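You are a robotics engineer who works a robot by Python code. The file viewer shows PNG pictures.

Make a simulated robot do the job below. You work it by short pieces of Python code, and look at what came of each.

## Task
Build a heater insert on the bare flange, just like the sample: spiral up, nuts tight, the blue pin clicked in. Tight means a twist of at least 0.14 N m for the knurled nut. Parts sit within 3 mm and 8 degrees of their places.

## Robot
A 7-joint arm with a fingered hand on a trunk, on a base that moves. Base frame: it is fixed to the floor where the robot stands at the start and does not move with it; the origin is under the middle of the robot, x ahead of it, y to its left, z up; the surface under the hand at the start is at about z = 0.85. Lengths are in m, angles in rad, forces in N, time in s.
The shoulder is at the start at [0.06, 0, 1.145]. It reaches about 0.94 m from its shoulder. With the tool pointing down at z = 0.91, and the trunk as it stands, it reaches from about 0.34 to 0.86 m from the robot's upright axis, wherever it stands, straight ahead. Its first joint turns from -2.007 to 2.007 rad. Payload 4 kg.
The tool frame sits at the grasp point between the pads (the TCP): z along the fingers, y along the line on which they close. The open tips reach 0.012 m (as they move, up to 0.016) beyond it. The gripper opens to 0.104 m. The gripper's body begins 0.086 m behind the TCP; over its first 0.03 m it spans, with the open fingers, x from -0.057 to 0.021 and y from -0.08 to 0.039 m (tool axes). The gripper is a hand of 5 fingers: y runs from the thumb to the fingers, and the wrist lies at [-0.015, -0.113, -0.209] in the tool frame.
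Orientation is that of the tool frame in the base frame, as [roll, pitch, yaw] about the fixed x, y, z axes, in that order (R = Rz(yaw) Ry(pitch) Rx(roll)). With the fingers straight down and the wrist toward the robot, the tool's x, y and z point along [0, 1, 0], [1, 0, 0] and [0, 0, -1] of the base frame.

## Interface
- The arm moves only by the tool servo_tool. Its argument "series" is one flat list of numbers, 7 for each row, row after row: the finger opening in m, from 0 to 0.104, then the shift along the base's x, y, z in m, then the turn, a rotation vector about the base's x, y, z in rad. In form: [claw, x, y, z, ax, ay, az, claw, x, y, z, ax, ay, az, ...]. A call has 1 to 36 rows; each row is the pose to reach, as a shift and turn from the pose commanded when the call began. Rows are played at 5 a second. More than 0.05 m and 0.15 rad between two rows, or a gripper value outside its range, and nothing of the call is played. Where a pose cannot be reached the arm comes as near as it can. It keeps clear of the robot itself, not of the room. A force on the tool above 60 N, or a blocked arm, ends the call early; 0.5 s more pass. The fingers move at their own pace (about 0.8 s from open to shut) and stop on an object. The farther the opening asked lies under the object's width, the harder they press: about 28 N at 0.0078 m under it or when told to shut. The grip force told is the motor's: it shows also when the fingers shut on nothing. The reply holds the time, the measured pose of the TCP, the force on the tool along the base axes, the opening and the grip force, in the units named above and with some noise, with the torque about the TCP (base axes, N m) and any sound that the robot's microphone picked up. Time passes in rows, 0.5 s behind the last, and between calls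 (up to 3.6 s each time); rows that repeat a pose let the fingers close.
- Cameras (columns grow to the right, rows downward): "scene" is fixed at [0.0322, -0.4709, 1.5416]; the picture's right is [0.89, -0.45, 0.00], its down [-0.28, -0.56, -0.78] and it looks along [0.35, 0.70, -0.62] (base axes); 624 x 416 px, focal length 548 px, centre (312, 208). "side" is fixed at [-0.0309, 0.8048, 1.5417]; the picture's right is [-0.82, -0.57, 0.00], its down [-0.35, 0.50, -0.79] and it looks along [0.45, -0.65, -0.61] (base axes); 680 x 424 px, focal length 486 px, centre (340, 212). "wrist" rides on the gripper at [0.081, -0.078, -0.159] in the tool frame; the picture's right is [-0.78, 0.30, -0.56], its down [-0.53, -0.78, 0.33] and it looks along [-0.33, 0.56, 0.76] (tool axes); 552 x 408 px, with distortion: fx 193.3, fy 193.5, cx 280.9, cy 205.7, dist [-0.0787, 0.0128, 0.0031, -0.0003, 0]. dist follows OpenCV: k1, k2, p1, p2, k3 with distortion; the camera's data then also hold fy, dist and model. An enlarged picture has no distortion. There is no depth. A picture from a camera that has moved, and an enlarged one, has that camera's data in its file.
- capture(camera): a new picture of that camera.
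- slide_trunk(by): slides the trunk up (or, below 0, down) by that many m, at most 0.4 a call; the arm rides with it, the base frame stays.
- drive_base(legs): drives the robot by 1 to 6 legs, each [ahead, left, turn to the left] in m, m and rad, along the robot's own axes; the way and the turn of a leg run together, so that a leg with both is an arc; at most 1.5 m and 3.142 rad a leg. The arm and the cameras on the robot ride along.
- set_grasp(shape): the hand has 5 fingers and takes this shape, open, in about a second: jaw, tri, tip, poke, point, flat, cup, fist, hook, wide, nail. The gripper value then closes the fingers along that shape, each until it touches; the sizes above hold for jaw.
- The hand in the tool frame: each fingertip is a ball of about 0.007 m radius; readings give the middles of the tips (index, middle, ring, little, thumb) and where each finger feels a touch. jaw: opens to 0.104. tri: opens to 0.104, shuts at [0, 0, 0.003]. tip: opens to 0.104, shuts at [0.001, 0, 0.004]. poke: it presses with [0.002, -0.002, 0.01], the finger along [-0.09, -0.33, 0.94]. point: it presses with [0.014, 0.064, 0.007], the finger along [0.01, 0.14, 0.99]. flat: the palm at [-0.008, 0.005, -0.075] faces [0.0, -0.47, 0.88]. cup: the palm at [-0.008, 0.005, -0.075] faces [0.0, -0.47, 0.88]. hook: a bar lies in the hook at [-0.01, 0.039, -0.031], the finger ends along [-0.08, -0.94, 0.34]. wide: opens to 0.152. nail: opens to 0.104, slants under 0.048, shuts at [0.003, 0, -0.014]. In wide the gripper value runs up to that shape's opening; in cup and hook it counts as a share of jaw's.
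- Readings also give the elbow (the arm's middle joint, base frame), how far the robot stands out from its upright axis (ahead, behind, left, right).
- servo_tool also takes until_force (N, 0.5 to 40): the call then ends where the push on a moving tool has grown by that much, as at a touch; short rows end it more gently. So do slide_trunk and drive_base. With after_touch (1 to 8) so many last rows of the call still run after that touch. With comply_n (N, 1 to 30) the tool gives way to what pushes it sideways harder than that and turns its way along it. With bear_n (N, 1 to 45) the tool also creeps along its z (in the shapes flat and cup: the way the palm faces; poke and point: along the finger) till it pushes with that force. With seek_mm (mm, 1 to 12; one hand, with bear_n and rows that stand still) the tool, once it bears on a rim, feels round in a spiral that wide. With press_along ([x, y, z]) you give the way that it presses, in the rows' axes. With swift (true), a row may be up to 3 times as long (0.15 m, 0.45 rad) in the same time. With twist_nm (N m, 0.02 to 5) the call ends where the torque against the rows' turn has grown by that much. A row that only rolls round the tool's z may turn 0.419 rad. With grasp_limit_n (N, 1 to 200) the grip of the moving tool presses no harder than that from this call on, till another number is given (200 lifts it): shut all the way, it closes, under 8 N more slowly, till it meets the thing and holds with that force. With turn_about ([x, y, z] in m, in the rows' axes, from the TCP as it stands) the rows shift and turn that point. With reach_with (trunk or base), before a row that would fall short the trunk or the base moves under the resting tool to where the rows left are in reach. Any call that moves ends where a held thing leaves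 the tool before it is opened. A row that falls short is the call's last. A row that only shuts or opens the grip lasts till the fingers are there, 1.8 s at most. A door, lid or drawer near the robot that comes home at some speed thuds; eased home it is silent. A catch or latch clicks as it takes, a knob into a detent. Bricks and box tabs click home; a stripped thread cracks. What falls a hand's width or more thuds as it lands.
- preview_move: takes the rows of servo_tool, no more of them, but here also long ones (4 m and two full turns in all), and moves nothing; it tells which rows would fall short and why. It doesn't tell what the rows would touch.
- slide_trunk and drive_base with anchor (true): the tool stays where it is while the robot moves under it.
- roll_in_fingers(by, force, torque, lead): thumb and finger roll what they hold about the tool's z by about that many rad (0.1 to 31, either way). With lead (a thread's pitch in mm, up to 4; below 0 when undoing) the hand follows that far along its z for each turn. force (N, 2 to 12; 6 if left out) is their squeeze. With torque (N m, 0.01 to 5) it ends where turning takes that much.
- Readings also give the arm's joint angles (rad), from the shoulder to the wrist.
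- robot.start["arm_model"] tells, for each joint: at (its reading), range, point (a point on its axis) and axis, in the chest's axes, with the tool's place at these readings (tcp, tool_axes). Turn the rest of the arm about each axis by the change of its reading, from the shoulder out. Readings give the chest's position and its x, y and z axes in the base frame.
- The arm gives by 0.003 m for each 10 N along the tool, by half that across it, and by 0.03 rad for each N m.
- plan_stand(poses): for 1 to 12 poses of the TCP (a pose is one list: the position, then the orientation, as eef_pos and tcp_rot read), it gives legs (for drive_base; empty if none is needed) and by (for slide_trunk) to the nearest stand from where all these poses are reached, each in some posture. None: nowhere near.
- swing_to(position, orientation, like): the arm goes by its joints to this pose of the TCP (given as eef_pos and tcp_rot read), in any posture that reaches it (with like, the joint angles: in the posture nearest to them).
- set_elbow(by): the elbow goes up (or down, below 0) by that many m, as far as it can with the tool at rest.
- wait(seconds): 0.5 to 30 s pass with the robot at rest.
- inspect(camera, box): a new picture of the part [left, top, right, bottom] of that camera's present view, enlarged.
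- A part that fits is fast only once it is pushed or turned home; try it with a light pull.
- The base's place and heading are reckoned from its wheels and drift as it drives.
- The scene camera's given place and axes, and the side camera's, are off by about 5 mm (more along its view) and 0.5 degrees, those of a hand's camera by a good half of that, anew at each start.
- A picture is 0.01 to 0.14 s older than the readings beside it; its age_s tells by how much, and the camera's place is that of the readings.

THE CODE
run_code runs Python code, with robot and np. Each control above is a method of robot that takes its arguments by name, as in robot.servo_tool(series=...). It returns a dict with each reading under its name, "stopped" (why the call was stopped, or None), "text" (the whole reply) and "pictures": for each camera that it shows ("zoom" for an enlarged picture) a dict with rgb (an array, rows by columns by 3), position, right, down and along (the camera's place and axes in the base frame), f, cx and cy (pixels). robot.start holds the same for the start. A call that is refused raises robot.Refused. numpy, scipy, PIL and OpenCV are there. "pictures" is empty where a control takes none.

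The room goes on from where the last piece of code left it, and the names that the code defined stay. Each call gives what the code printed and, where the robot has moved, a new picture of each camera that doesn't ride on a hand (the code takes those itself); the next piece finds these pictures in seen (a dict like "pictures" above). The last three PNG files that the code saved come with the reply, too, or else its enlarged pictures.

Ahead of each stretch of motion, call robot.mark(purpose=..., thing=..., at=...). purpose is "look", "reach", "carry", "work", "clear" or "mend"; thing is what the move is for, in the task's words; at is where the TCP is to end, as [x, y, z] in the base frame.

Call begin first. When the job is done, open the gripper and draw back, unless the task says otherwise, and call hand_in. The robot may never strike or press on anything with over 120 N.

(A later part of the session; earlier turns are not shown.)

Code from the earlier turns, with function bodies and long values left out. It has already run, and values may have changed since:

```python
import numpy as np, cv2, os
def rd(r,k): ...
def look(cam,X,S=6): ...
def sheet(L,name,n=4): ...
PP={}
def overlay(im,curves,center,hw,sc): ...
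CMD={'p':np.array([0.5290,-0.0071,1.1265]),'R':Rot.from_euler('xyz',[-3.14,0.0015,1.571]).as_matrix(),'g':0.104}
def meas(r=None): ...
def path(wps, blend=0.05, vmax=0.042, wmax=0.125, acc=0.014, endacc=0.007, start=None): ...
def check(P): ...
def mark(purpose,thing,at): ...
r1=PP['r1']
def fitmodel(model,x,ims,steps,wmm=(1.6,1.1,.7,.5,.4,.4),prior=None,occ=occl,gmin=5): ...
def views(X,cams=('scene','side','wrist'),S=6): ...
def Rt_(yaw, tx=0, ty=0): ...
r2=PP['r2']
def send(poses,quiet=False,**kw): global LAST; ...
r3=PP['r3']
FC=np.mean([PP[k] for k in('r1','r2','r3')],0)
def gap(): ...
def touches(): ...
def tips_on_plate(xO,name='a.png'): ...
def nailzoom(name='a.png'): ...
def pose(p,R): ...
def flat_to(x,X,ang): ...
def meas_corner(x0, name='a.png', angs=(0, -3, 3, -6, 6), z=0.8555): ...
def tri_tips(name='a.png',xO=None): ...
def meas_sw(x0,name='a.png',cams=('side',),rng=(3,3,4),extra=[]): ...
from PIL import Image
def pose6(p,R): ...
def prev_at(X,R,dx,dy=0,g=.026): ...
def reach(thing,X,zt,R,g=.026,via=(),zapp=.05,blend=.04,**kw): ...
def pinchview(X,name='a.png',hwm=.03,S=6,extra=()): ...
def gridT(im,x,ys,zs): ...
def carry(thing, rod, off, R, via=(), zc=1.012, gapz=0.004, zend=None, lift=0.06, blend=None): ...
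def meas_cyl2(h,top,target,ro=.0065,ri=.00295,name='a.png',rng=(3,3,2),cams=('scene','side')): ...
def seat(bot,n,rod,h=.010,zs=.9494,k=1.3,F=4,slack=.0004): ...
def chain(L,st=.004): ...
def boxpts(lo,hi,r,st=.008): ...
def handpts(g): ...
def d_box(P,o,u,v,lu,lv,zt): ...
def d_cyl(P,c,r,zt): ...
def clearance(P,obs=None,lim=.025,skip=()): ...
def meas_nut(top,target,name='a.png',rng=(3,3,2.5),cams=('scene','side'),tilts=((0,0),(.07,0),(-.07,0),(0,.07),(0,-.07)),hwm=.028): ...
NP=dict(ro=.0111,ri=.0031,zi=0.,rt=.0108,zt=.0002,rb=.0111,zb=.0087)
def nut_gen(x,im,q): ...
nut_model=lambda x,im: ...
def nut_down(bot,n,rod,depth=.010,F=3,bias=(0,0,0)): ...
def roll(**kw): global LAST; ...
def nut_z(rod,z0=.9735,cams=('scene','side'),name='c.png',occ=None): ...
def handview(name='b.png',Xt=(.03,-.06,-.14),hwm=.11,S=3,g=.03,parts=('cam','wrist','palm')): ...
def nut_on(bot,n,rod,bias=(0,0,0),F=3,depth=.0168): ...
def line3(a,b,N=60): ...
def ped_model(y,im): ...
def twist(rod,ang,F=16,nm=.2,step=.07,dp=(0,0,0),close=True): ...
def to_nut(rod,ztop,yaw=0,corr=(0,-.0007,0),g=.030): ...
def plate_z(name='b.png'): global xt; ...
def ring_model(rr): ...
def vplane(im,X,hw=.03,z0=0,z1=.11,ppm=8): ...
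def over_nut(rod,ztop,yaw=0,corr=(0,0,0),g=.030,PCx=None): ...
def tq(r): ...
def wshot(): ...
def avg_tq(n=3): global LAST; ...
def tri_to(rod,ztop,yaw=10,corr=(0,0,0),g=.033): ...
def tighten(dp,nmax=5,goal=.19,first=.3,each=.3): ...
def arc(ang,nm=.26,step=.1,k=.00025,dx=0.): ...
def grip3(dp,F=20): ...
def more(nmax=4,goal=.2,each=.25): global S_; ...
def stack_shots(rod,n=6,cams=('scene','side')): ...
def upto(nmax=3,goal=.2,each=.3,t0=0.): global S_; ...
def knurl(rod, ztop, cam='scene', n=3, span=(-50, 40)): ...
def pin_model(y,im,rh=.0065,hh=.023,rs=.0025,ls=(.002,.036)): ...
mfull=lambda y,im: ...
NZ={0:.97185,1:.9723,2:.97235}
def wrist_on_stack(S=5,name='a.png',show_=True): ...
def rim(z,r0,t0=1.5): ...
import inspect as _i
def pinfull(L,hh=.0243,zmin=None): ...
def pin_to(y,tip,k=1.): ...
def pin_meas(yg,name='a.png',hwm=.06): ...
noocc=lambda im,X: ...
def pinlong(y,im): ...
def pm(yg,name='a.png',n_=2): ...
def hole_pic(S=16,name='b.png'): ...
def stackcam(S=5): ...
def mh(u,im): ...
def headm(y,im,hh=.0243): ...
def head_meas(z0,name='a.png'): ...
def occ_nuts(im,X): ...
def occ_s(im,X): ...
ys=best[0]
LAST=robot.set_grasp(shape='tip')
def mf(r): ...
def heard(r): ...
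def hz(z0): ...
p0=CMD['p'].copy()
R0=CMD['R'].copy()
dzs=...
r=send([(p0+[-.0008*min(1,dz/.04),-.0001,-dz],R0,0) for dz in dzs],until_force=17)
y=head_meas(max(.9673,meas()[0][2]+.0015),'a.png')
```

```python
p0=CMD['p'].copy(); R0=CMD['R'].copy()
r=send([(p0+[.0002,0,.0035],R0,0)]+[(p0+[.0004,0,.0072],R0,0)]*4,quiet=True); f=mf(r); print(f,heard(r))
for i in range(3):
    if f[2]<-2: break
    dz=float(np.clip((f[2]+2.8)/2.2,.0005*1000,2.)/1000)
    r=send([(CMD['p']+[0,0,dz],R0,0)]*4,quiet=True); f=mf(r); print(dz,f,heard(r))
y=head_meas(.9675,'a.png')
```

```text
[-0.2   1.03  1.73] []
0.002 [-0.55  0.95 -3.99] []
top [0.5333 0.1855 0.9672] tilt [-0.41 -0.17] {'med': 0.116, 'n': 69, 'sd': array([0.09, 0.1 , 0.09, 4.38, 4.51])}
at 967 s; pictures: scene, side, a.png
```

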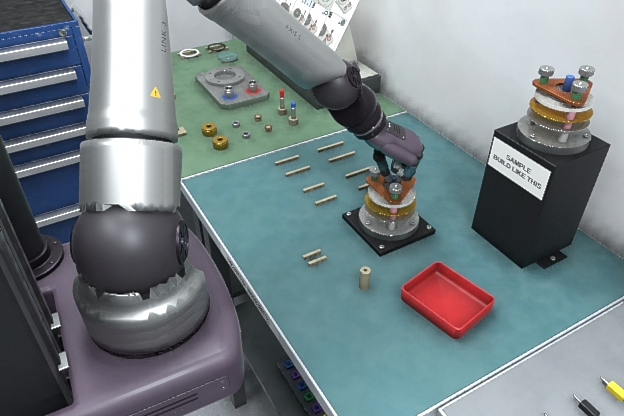

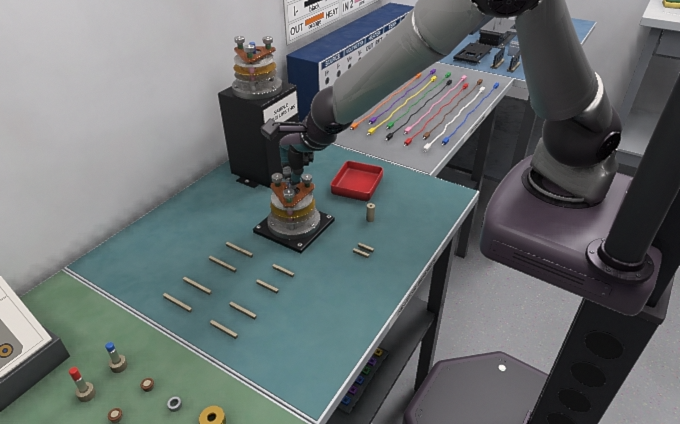

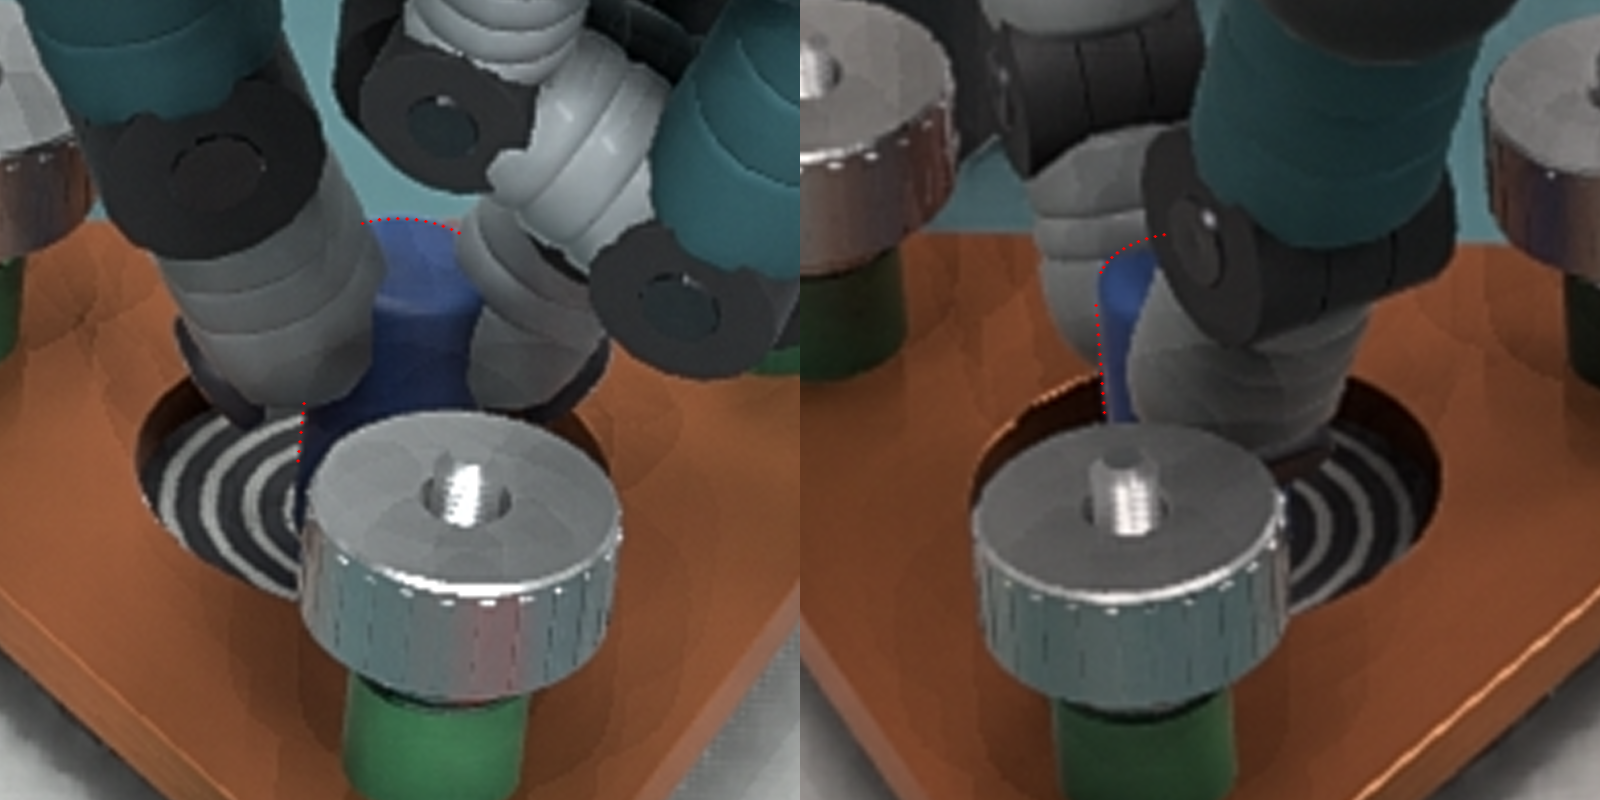

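```python
p0=CMD['p'].copy(); R0=CMD['R'].copy()
off=meas()[0]-p0; off[:2]=0; print(off)
end=np.array([.42,.10,1.09])
mark('clear','blue pin',end)
r=send([(p0-[0,0,.0015],R0,.02)]*2,quiet=True); print(gap(),touches(),rd(r,'wrist_force'),heard(r))
if gap()>.029:
    p0=CMD['p'].copy()
    P=[(p0+[0,0,.005],R0,.02),(p0+[0,0,.014],R0,.02),(p0+[0,0,.028],R0,.02)]
    P+=path([(p0+[0,0,.085],R0,.03),(end-off,Rt_(-15),.08)],blend=.04,start=P[-1],acc=.05)
    print(check(P),len(P))
    r=send(P+[P[-1]],grasp_limit_n=200); print(heard(r))
    y=head_meas(.9675,'a.png')
```

```text
[0.    0.    0.006]
0.03752945509862886 None [0.  0.6 0.6] []
every row is in reach 11
time_s: 970.8 | eef_pos: [0.4224, 0.1009, 1.0922] | tcp_rot: [3.141, -0.005, 1.312] | wrist_force: [-0.5, 0.7, 0.7] | wrist_torque: [0.04, 0.0, -0.03] | gripper_width: 0.0833 | grasp_force: 0.1 | fingertips: [[-0.0006, 0.0471, 0.0037], [-0.0096, -0.0038, -0.0476], [-0.0244, -0.0074, -0.0565], [-0.0353, -0.0089, -0.0619], [-0.0006, -0.0485, 0.004]] | joints allow a turn about the tool's z of: [3.142, -0.524]
[]
top [0.5334 0.1852 0.9675] tilt [ 0.75 -0.1 ] {'med': 0.073, 'n': 218, 'sd': array([0.04, 0.05, 0.04, 3.84, 4.01])}
at 971 s; pictures: scene, side, a.png
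```

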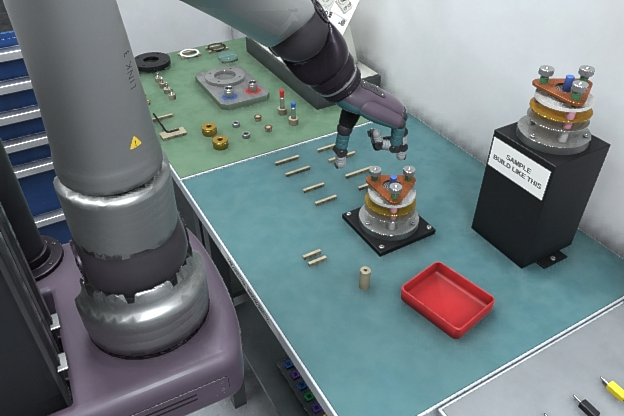

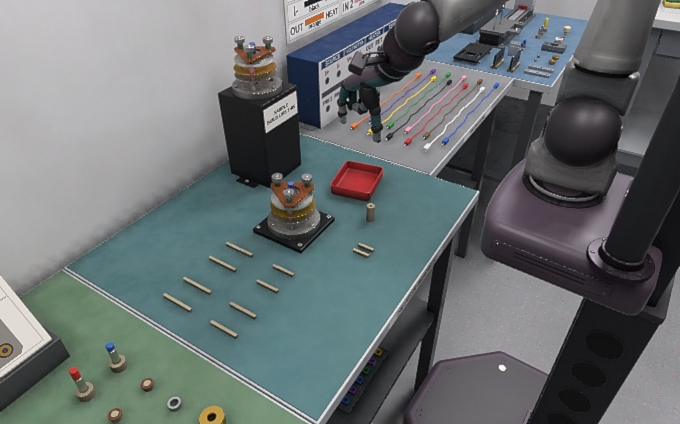

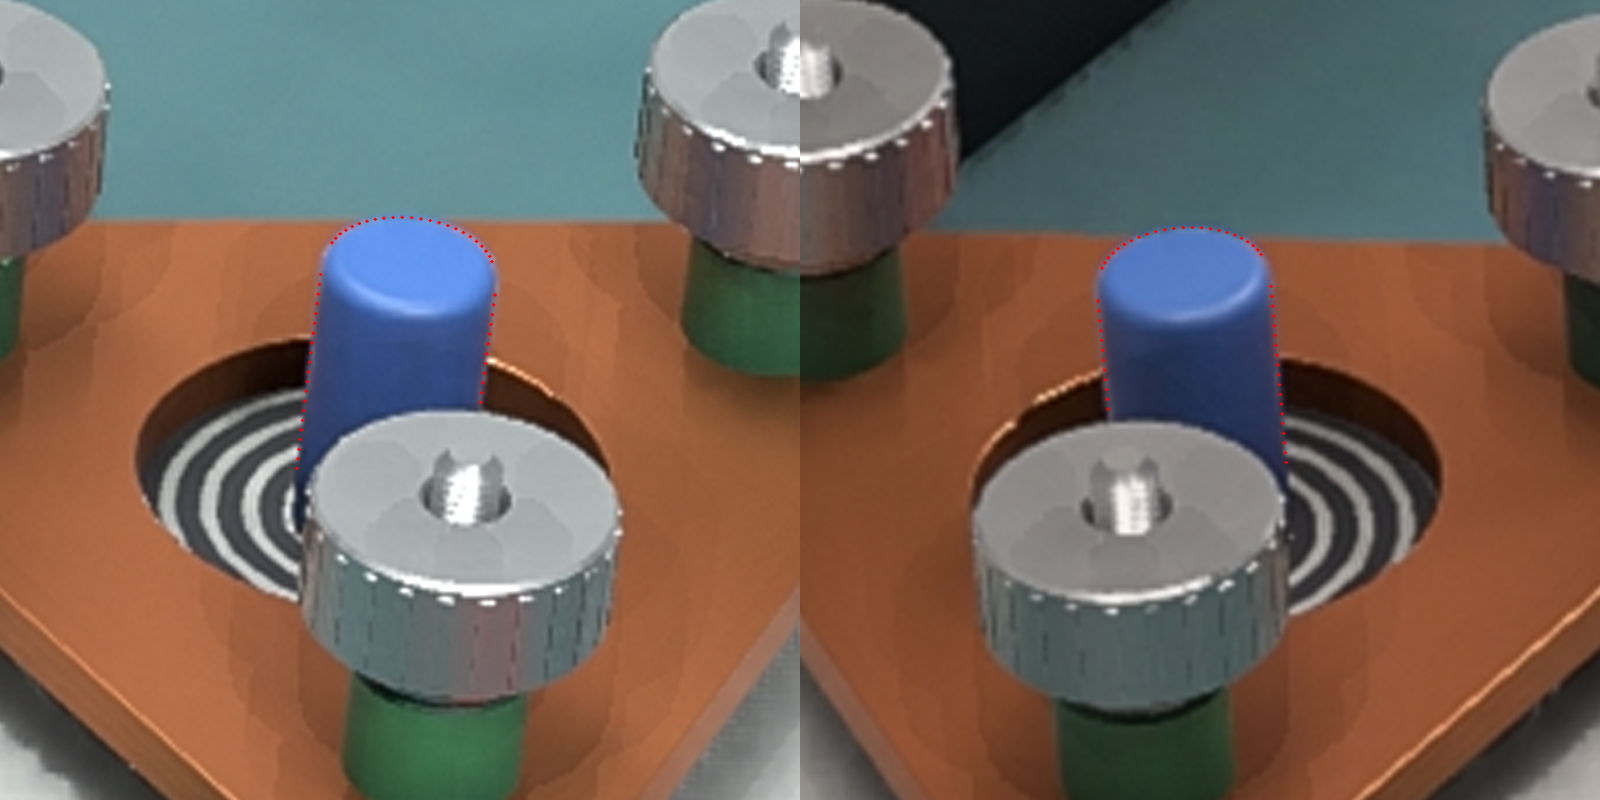

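```python
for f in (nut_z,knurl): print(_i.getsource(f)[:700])
for i,q in enumerate((r1,r2,r3)):
    try: print('nut',i,NZ[i],nut_z(q,NZ[i]))
    except Exception as e: print(e)
def levels(c,z0,S=5):
    Xc=np.r_[c[:2],z0+.04]; ims=views(Xc,('scene','side'),S=S)+views(Xc,('scene','side'),S=S); out={}
    for nm,dz,r_,t0 in [('flange',0,.0567,1.4),('silver',.024,.0474,1.4),('gold',.0396,.0476,1.5),('carrier',.0597,.0437,1.6)]:
        best=None
        for e in (-.001,-.0005,0,.0005,.001):
            y2,info=fitmodel(rim(0,0,t0),np.r_[c[:2],r_,z0+dz+e],ims,[1e-3]*4,wmm=(.8,.6,.4,.4),occ=noocc,prior=np.diag([.5,.5,30,.02]))
            if best is None or info['n']>best[1]['n']: best=(y2,info)
        out[nm]=best[0]
    return out,ims
A,imA=levels(FC,.8763); B,imB=levels(np.array([.7391,.045]),1.1773-.0925,S=4)
for k in A: print(k,'mine',np.round((A[k][[0,1,3]]-A['flange'][[0,1,3]])*1000,1),'sample',np.round((B[k][[0,1,3]]-B['flange'][[0,1,3]])*1000,1))
print('pin top over flange: mine',round((y[2]-A['flange'][3])*1000,1),'sample',round((ys[2]-B['flange'][3])*1000,1))
print('nut top over flange: mine',round((np.mean(list(NZ.values()))-A['flange'][3])*1000,1),'sample',round((1.1822-B['flange'][3])*1000,1))
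L=[]
for X,S,res in ((np.r_[FC[:2],.925],4,A),(np.array([.7391,.045,1.133]),3.5,B)):
    for im in views(X,('scene','side'),S=S):
        hw=im.c['f']*.075/np.linalg.norm(im.c['p']-X); L.append(overlay(im,[rim(0,0,1.5)(v,im)[0][::4] for v in res.values()],X,hw,350/hw))
sheet(L,'a.png',2)
iw=look('wrist',np.r_[FC[:2],.94],S=3); Image.fromarray(iw.rgb.astype(np.uint8)).resize((1104,816),Image.BICUBIC).save('b.png')
```

```text
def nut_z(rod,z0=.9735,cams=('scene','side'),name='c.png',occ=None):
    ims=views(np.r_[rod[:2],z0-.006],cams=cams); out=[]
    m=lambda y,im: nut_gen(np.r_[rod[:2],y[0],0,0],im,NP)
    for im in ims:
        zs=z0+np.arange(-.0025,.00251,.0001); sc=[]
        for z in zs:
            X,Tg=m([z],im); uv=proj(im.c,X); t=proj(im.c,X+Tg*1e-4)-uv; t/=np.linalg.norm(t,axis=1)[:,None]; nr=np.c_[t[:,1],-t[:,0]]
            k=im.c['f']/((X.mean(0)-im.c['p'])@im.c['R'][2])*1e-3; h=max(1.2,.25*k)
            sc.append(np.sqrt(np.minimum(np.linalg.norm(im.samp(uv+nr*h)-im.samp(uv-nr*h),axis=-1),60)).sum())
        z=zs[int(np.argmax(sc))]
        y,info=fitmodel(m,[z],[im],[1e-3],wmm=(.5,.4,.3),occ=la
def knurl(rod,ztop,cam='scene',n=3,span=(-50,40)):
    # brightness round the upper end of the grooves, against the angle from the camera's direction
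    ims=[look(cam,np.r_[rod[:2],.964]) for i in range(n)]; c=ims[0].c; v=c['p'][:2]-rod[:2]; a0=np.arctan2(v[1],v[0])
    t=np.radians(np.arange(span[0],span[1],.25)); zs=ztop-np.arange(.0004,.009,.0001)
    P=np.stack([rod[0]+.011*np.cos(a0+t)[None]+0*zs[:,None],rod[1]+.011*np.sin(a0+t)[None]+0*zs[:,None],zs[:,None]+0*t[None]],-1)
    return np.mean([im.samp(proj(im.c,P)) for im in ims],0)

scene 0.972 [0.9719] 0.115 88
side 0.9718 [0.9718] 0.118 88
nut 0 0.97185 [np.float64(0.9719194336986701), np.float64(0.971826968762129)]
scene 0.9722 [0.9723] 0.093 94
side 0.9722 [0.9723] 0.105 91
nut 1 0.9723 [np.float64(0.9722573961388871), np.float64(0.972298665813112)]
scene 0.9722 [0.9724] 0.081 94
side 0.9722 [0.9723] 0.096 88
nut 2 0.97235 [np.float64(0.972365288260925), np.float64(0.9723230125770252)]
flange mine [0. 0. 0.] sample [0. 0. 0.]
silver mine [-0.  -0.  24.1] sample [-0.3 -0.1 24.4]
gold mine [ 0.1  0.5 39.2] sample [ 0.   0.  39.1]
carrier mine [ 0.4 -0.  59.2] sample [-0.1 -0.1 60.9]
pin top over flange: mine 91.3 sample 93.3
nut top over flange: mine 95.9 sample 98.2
at 971 s; pictures: c.png, a.png, b.png
```

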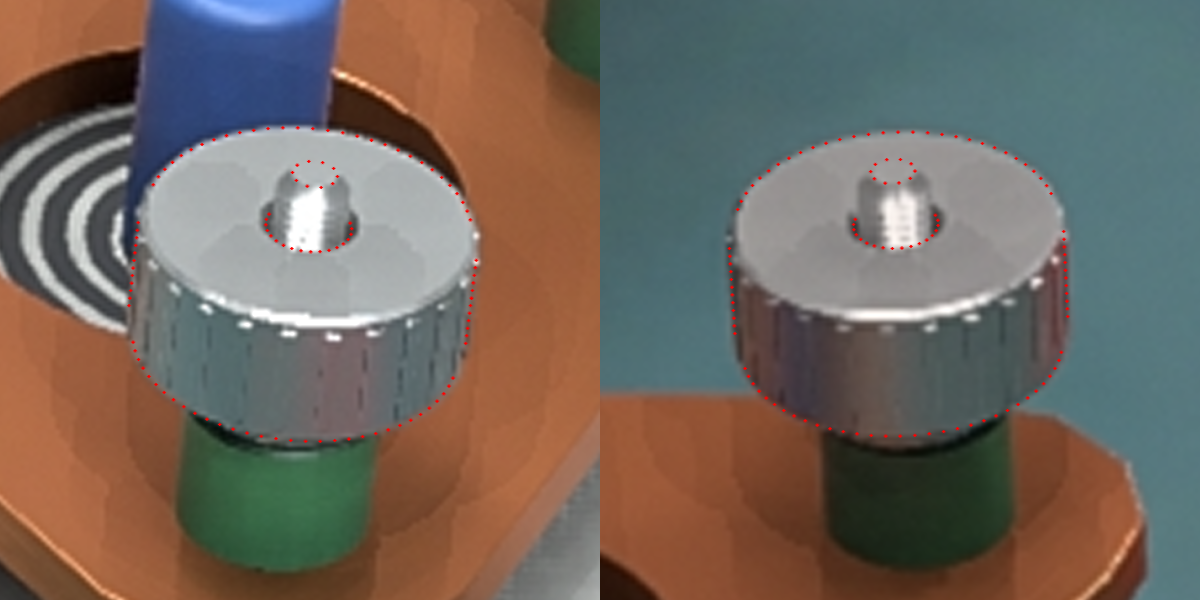

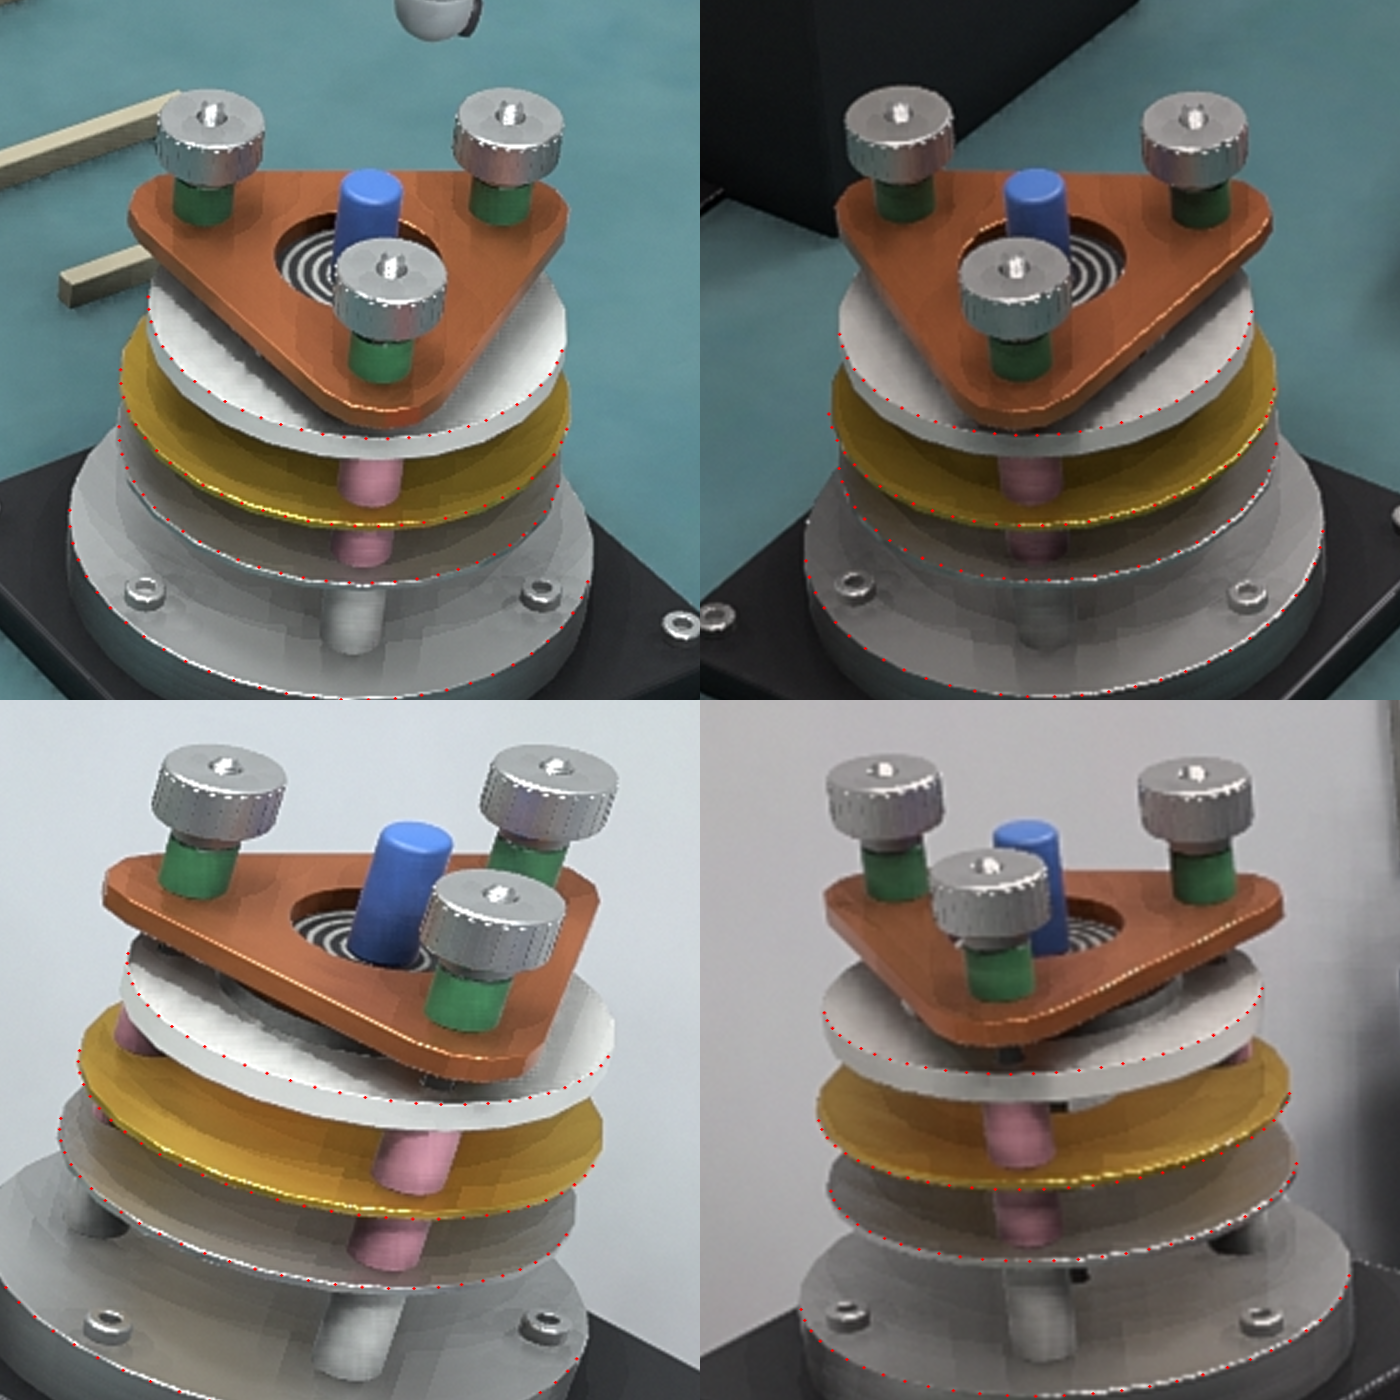

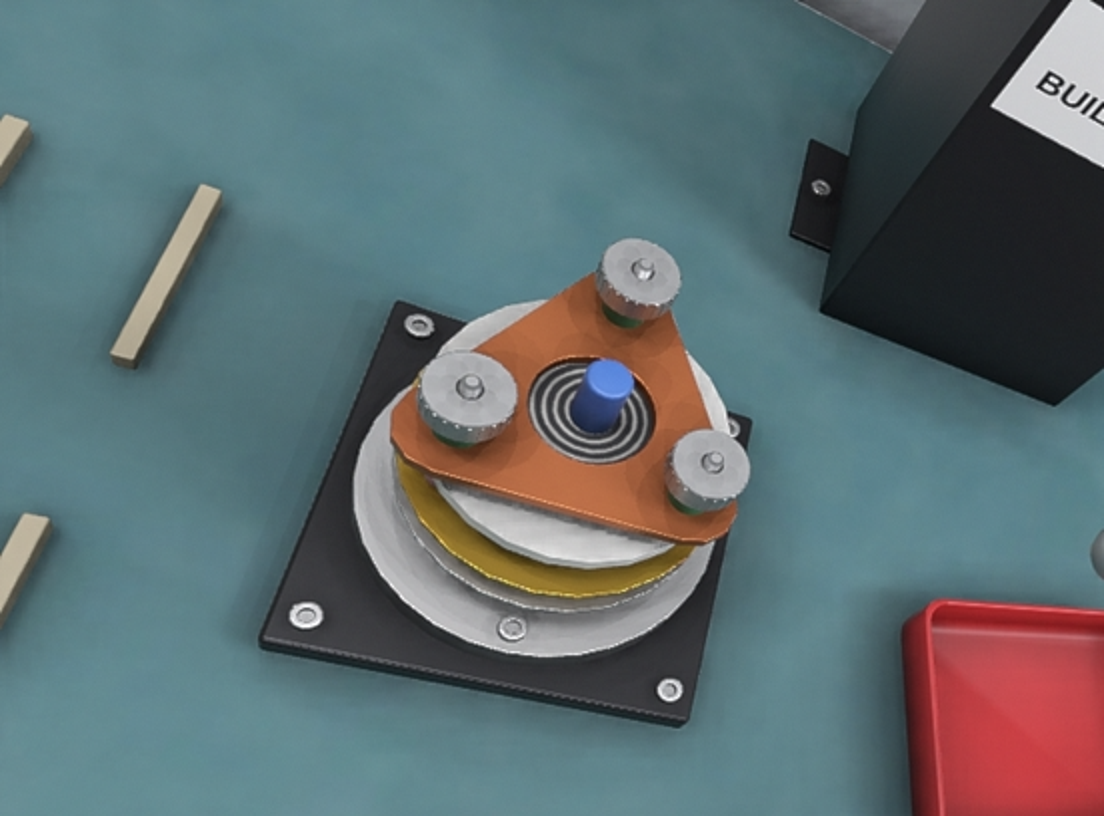

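```python
L=[]
def protr(q,ztop):
    X=np.r_[q[:2],ztop]
    ims=views(X-[0,0,.004],('scene','side'),S=6)+views(X-[0,0,.004],('scene','side'),S=6)
    m=lambda y,im: nut_gen(np.r_[y[:3],0,0],im,NP)
    yn,info=fitmodel(m,X,ims,[1e-3]*3,wmm=(1,.7,.5,.4,.3),occ=noocc)
    im=ims[0]; hw=im.c['f']*.009/np.linalg.norm(im.c['p']-X)
    t=np.linspace(0,2*np.pi,16,endpoint=False)
    out=[]
    for im in ims[:2]:
        hw=im.c['f']*.008/np.linalg.norm(im.c['p']-X)
        v=im.c['p']-X; v[2]=0; v/=np.linalg.norm(v); s_=np.array([-v[1],v[0],0])
        marks=np.array([yn+[0,0,h]+s_*a for h in(0,.001,.002,.003,.004,.005) for a in(-.003,0,.003)])
        out.append(overlay(im,[marks],yn+[0,0,.002],hw,225/hw))
    return yn,out
for q,z in ((r1,NZ[0]),(r2,NZ[1]),(PP['sn1'],1.1822),(PP['sn2'],1.1822)):
    yn,o=protr(q,z); print(np.round(yn,5)); L+=o
sheet(L,'a.png',4)
```

```text
[0.5131 0.2155 0.9719]
[0.5686 0.187  0.9722]
[0.7197 0.0753 1.1822]
[0.7752 0.0467 1.1822]
at 971 s; pictures: a.png
```

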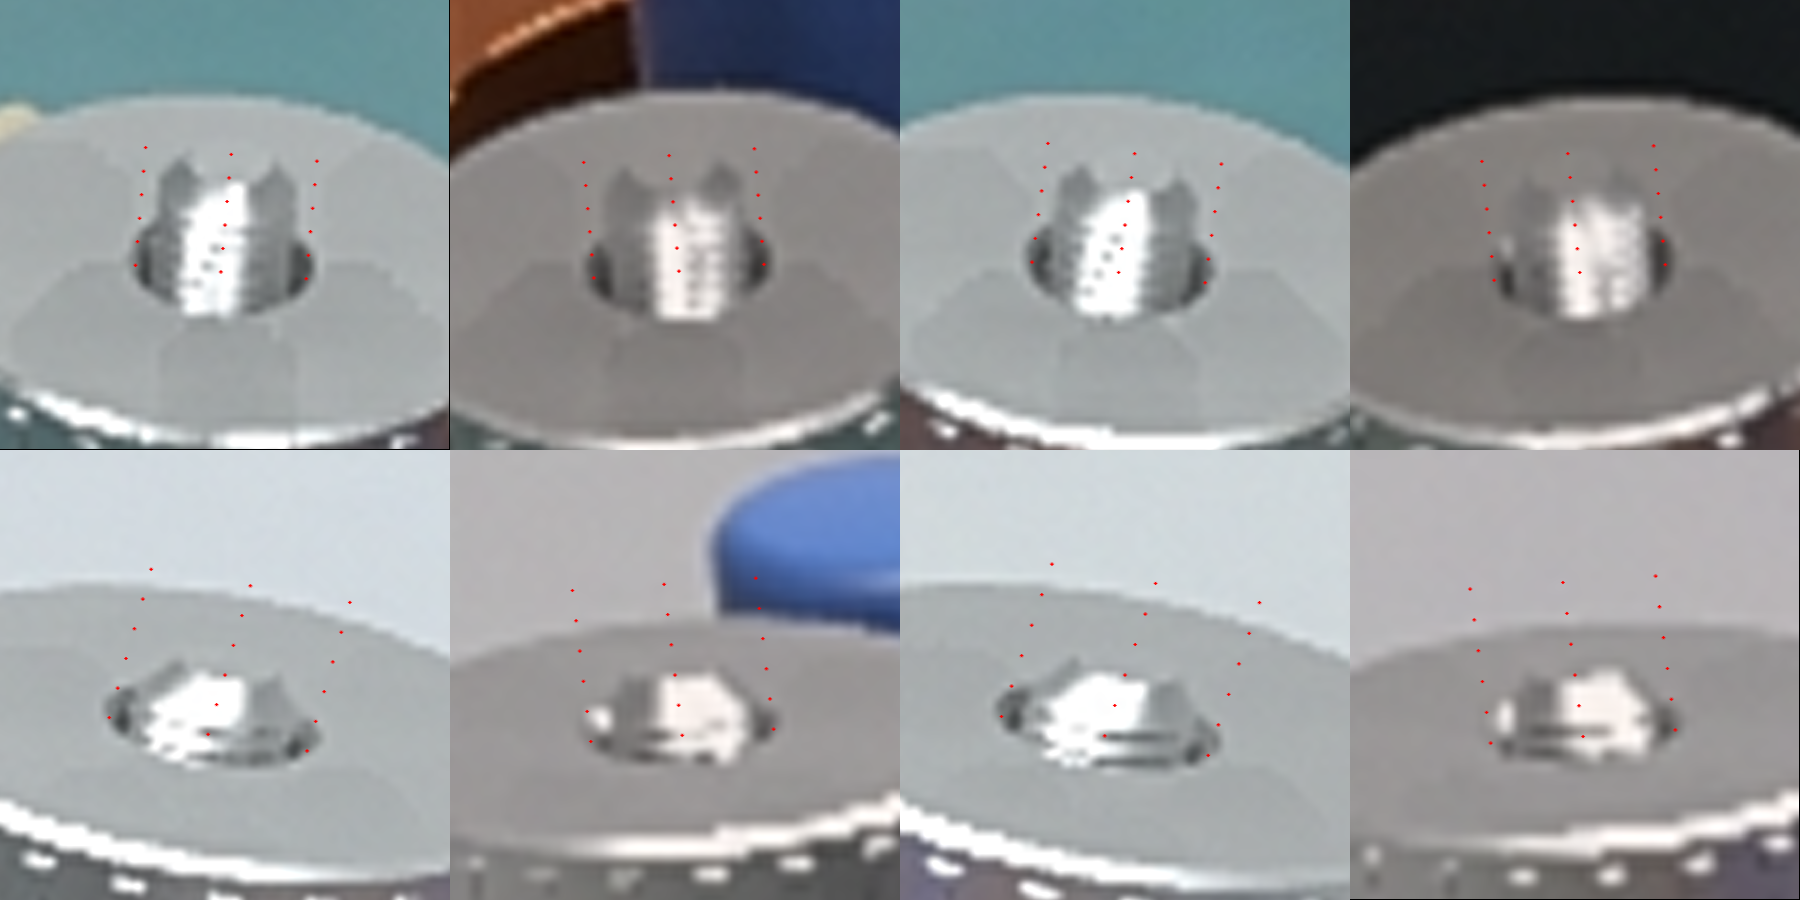

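Request:
hand_in()

```text
Handed in.
```

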